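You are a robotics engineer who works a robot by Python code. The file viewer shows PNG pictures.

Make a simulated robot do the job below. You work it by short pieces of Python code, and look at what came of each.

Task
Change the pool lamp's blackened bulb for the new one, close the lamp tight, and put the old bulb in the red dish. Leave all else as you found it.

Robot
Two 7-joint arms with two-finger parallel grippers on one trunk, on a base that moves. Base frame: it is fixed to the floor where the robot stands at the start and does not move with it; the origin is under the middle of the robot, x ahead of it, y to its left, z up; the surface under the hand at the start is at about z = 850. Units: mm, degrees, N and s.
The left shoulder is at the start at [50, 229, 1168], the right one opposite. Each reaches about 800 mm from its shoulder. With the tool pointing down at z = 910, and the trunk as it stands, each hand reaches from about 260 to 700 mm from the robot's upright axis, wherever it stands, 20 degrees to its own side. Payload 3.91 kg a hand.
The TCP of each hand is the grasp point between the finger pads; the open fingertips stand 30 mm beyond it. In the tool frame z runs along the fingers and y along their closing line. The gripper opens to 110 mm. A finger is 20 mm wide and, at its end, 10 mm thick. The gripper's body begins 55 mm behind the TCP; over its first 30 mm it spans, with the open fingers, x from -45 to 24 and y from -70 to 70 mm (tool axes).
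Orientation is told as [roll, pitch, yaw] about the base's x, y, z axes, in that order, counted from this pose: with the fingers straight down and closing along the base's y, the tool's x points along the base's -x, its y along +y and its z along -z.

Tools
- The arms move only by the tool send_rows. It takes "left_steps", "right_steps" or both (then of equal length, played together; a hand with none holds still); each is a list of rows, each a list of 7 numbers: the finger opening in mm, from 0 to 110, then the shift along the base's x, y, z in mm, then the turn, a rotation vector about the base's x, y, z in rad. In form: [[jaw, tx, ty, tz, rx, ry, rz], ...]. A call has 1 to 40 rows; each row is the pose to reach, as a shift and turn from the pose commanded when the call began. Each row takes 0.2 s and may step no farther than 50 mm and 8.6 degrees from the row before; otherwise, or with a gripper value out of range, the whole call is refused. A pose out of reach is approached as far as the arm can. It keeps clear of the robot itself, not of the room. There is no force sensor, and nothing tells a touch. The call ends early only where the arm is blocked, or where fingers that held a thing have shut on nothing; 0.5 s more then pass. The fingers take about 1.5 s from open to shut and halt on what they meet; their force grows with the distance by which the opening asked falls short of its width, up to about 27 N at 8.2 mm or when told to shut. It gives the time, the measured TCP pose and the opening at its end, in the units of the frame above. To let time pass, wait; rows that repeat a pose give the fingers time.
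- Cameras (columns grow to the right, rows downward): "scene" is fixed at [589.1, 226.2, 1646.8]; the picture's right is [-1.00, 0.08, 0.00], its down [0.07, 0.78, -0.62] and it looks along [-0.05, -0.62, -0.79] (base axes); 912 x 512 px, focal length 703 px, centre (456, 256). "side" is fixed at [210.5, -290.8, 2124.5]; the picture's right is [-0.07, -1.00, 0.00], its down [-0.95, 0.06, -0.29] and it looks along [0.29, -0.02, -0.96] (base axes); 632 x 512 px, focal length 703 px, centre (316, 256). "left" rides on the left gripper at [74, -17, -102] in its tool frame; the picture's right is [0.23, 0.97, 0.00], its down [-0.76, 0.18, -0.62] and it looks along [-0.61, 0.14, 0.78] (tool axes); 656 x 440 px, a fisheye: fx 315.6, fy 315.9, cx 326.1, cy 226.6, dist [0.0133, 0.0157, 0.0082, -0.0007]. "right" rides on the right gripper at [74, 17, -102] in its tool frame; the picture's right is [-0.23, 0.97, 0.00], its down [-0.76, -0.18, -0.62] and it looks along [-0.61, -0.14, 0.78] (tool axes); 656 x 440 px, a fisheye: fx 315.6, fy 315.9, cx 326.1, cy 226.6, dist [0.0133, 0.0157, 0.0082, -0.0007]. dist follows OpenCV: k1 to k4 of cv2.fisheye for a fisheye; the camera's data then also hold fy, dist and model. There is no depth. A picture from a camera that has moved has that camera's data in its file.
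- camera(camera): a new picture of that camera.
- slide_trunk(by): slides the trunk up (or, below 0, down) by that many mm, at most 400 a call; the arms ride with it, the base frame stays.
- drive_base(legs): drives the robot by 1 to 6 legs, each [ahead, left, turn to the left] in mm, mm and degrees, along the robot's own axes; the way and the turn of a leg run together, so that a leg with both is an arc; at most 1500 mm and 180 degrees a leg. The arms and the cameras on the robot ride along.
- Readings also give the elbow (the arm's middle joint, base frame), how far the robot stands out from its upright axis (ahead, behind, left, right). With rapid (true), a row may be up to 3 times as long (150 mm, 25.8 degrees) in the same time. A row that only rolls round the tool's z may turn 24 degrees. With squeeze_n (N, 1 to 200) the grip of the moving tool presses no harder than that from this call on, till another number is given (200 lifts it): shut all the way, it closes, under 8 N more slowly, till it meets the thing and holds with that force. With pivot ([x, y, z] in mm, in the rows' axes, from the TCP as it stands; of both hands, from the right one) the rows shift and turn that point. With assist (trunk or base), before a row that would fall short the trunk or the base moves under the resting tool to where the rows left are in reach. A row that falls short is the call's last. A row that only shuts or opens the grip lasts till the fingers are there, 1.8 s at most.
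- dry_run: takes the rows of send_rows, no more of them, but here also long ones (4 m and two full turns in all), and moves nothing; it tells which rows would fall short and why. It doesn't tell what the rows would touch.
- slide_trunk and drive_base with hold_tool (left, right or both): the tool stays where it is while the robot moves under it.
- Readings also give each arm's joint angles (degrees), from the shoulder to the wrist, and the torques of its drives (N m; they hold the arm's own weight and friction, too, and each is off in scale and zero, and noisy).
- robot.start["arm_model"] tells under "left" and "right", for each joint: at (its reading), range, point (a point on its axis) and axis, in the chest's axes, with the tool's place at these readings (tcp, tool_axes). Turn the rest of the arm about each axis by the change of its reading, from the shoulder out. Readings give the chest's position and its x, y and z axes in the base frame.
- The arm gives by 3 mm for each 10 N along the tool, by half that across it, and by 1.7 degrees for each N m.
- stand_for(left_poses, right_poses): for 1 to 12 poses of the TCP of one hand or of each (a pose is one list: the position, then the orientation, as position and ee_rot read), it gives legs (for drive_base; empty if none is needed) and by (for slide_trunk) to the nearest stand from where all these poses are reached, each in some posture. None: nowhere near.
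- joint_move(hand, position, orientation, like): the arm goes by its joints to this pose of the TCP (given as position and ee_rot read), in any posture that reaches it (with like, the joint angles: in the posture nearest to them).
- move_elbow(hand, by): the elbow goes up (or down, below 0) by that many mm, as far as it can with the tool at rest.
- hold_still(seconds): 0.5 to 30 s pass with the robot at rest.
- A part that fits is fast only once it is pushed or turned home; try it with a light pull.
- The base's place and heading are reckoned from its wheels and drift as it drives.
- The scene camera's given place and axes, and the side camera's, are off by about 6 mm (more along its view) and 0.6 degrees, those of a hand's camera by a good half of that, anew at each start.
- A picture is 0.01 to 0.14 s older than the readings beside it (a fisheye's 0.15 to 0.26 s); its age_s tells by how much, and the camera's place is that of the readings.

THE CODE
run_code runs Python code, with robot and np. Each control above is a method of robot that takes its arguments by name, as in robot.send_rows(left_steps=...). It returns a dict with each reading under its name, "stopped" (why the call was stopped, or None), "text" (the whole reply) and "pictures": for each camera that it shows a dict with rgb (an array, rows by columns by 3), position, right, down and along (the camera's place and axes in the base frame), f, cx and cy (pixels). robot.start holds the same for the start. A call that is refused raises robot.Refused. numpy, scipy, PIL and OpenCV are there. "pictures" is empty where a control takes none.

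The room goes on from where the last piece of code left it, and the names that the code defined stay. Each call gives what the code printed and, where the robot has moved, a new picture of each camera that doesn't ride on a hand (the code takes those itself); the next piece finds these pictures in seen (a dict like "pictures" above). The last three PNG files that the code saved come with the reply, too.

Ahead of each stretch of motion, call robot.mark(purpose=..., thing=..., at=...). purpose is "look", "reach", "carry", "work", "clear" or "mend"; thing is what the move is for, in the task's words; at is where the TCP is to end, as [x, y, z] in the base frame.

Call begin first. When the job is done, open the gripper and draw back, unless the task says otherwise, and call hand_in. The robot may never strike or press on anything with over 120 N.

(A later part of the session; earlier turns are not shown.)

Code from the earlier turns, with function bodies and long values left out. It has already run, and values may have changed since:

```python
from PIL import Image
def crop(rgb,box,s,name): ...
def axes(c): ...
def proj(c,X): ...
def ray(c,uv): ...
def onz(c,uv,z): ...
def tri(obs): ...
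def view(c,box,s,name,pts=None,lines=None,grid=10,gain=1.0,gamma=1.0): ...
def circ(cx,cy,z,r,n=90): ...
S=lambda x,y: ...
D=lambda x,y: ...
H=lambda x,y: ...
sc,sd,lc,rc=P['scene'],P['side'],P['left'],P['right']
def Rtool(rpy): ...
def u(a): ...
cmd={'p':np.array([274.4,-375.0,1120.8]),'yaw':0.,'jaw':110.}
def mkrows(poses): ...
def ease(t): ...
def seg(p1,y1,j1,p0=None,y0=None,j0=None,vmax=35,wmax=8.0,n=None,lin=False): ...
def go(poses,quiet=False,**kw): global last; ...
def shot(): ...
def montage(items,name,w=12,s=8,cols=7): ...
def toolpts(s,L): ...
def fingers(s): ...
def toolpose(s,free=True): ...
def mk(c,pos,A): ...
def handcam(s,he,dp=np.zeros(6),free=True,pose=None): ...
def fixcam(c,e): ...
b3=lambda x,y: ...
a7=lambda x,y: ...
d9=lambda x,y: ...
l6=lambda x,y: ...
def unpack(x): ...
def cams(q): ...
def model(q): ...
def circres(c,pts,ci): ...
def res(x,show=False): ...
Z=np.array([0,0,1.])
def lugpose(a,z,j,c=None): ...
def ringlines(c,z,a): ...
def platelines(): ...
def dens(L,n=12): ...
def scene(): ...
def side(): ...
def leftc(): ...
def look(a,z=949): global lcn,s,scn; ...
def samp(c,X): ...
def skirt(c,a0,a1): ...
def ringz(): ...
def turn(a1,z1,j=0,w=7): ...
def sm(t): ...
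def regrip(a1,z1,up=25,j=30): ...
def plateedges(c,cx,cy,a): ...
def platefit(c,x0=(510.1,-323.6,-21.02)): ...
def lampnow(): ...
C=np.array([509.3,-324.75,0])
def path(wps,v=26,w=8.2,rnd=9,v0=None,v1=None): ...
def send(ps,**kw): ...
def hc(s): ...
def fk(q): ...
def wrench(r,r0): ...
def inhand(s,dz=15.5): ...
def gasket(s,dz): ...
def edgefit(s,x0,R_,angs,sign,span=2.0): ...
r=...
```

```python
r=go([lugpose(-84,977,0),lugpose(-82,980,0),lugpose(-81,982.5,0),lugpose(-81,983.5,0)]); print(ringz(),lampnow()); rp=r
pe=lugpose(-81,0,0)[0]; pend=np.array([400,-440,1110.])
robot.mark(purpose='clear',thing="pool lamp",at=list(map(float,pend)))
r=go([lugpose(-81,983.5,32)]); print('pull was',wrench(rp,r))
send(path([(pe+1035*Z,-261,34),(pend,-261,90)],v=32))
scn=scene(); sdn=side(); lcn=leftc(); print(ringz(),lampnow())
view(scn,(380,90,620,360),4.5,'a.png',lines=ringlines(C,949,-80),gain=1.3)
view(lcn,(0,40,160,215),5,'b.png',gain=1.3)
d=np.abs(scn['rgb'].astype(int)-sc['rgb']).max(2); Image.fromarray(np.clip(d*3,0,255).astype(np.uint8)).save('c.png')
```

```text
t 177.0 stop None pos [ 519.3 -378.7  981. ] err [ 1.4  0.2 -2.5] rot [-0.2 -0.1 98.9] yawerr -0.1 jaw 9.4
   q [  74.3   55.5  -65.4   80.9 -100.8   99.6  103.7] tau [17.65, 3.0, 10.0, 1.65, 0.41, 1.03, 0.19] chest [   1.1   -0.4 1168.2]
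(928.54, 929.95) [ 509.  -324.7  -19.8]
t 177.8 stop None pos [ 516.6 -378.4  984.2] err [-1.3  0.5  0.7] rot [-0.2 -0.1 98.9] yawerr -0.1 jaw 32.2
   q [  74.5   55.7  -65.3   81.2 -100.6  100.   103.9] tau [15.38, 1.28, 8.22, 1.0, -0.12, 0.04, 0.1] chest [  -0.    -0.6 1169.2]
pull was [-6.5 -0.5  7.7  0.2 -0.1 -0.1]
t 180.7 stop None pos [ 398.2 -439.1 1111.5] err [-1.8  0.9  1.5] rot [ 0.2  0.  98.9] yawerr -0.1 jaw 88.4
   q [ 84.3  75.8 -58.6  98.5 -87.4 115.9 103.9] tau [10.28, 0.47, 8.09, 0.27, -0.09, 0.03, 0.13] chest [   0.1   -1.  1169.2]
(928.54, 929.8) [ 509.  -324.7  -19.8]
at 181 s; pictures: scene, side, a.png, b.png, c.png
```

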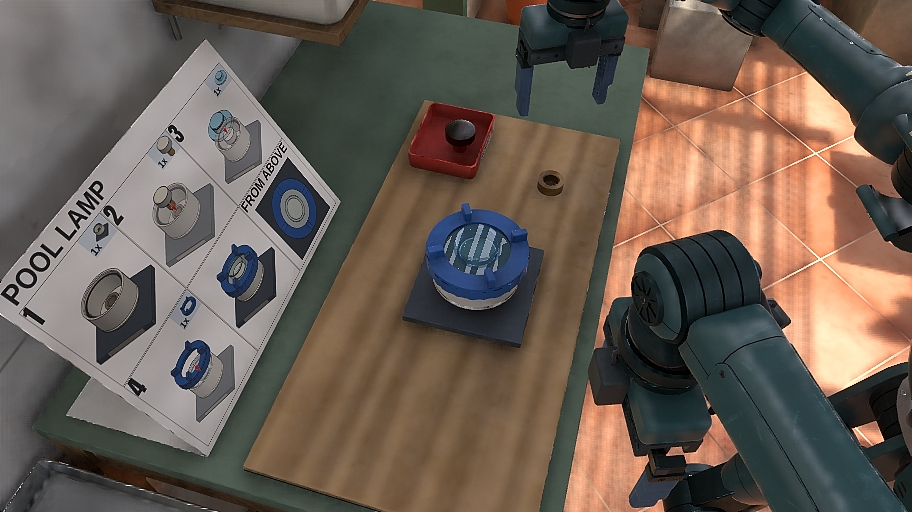

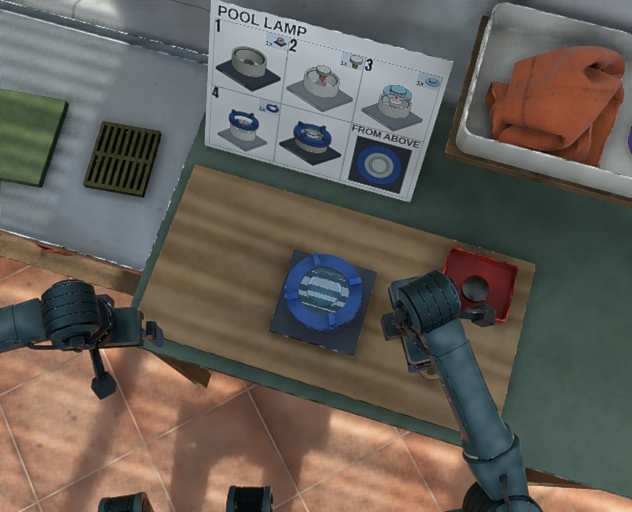

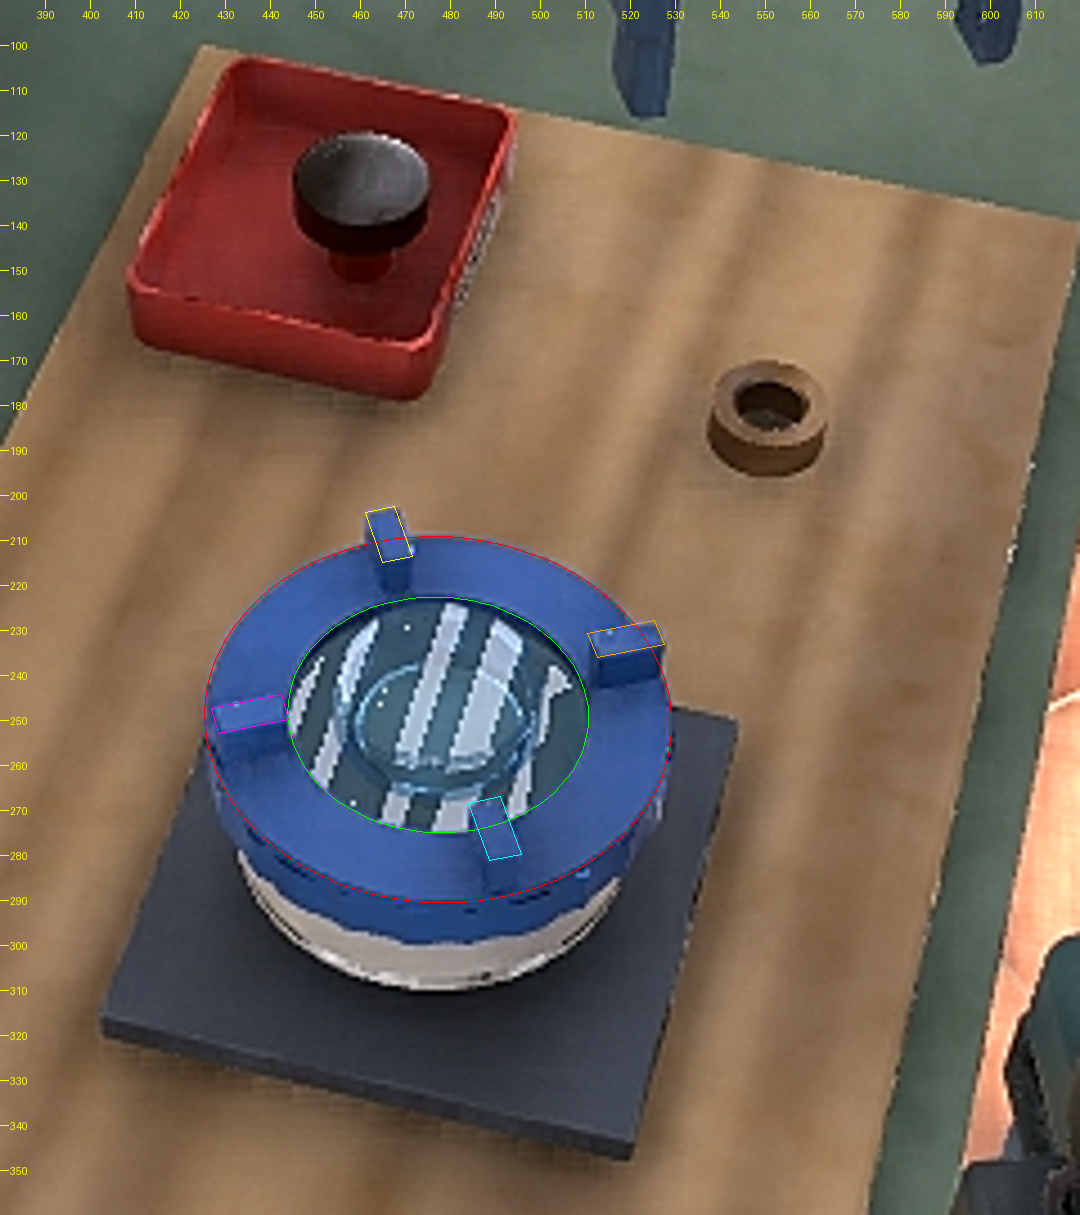

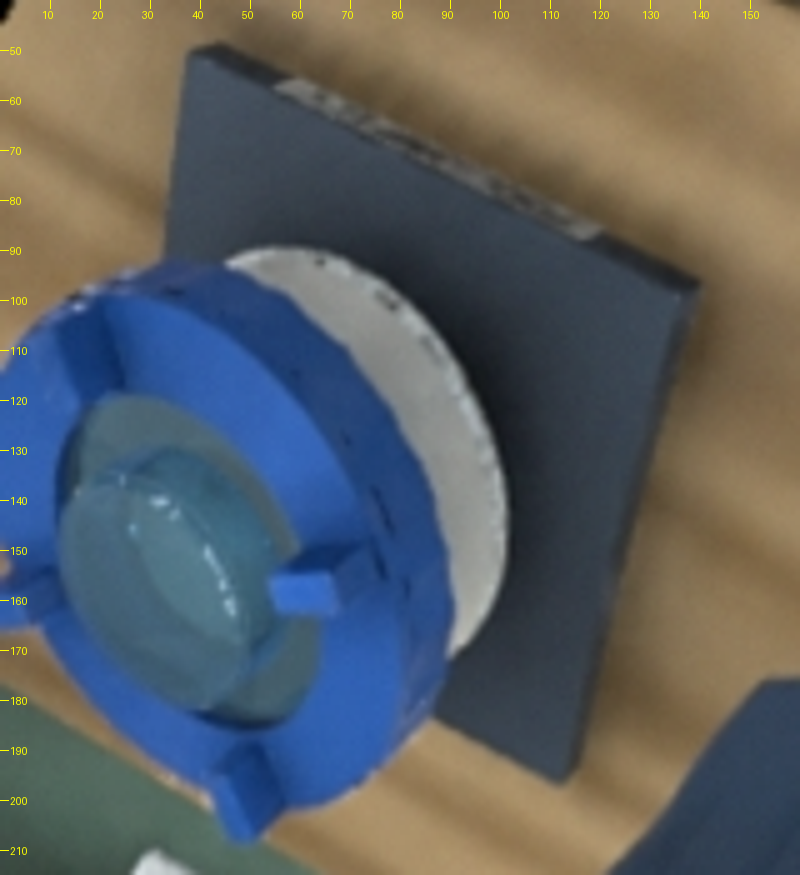

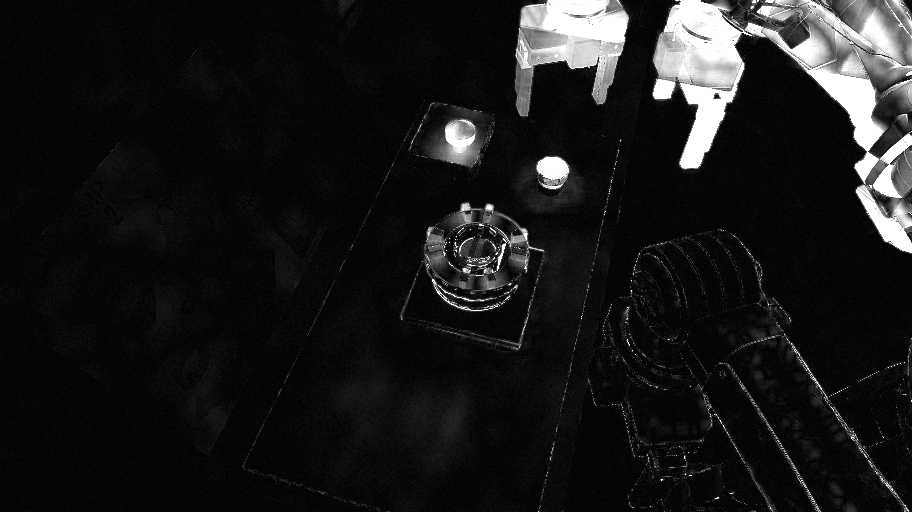

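Request:
hand_in()

```text
Handed in.
```

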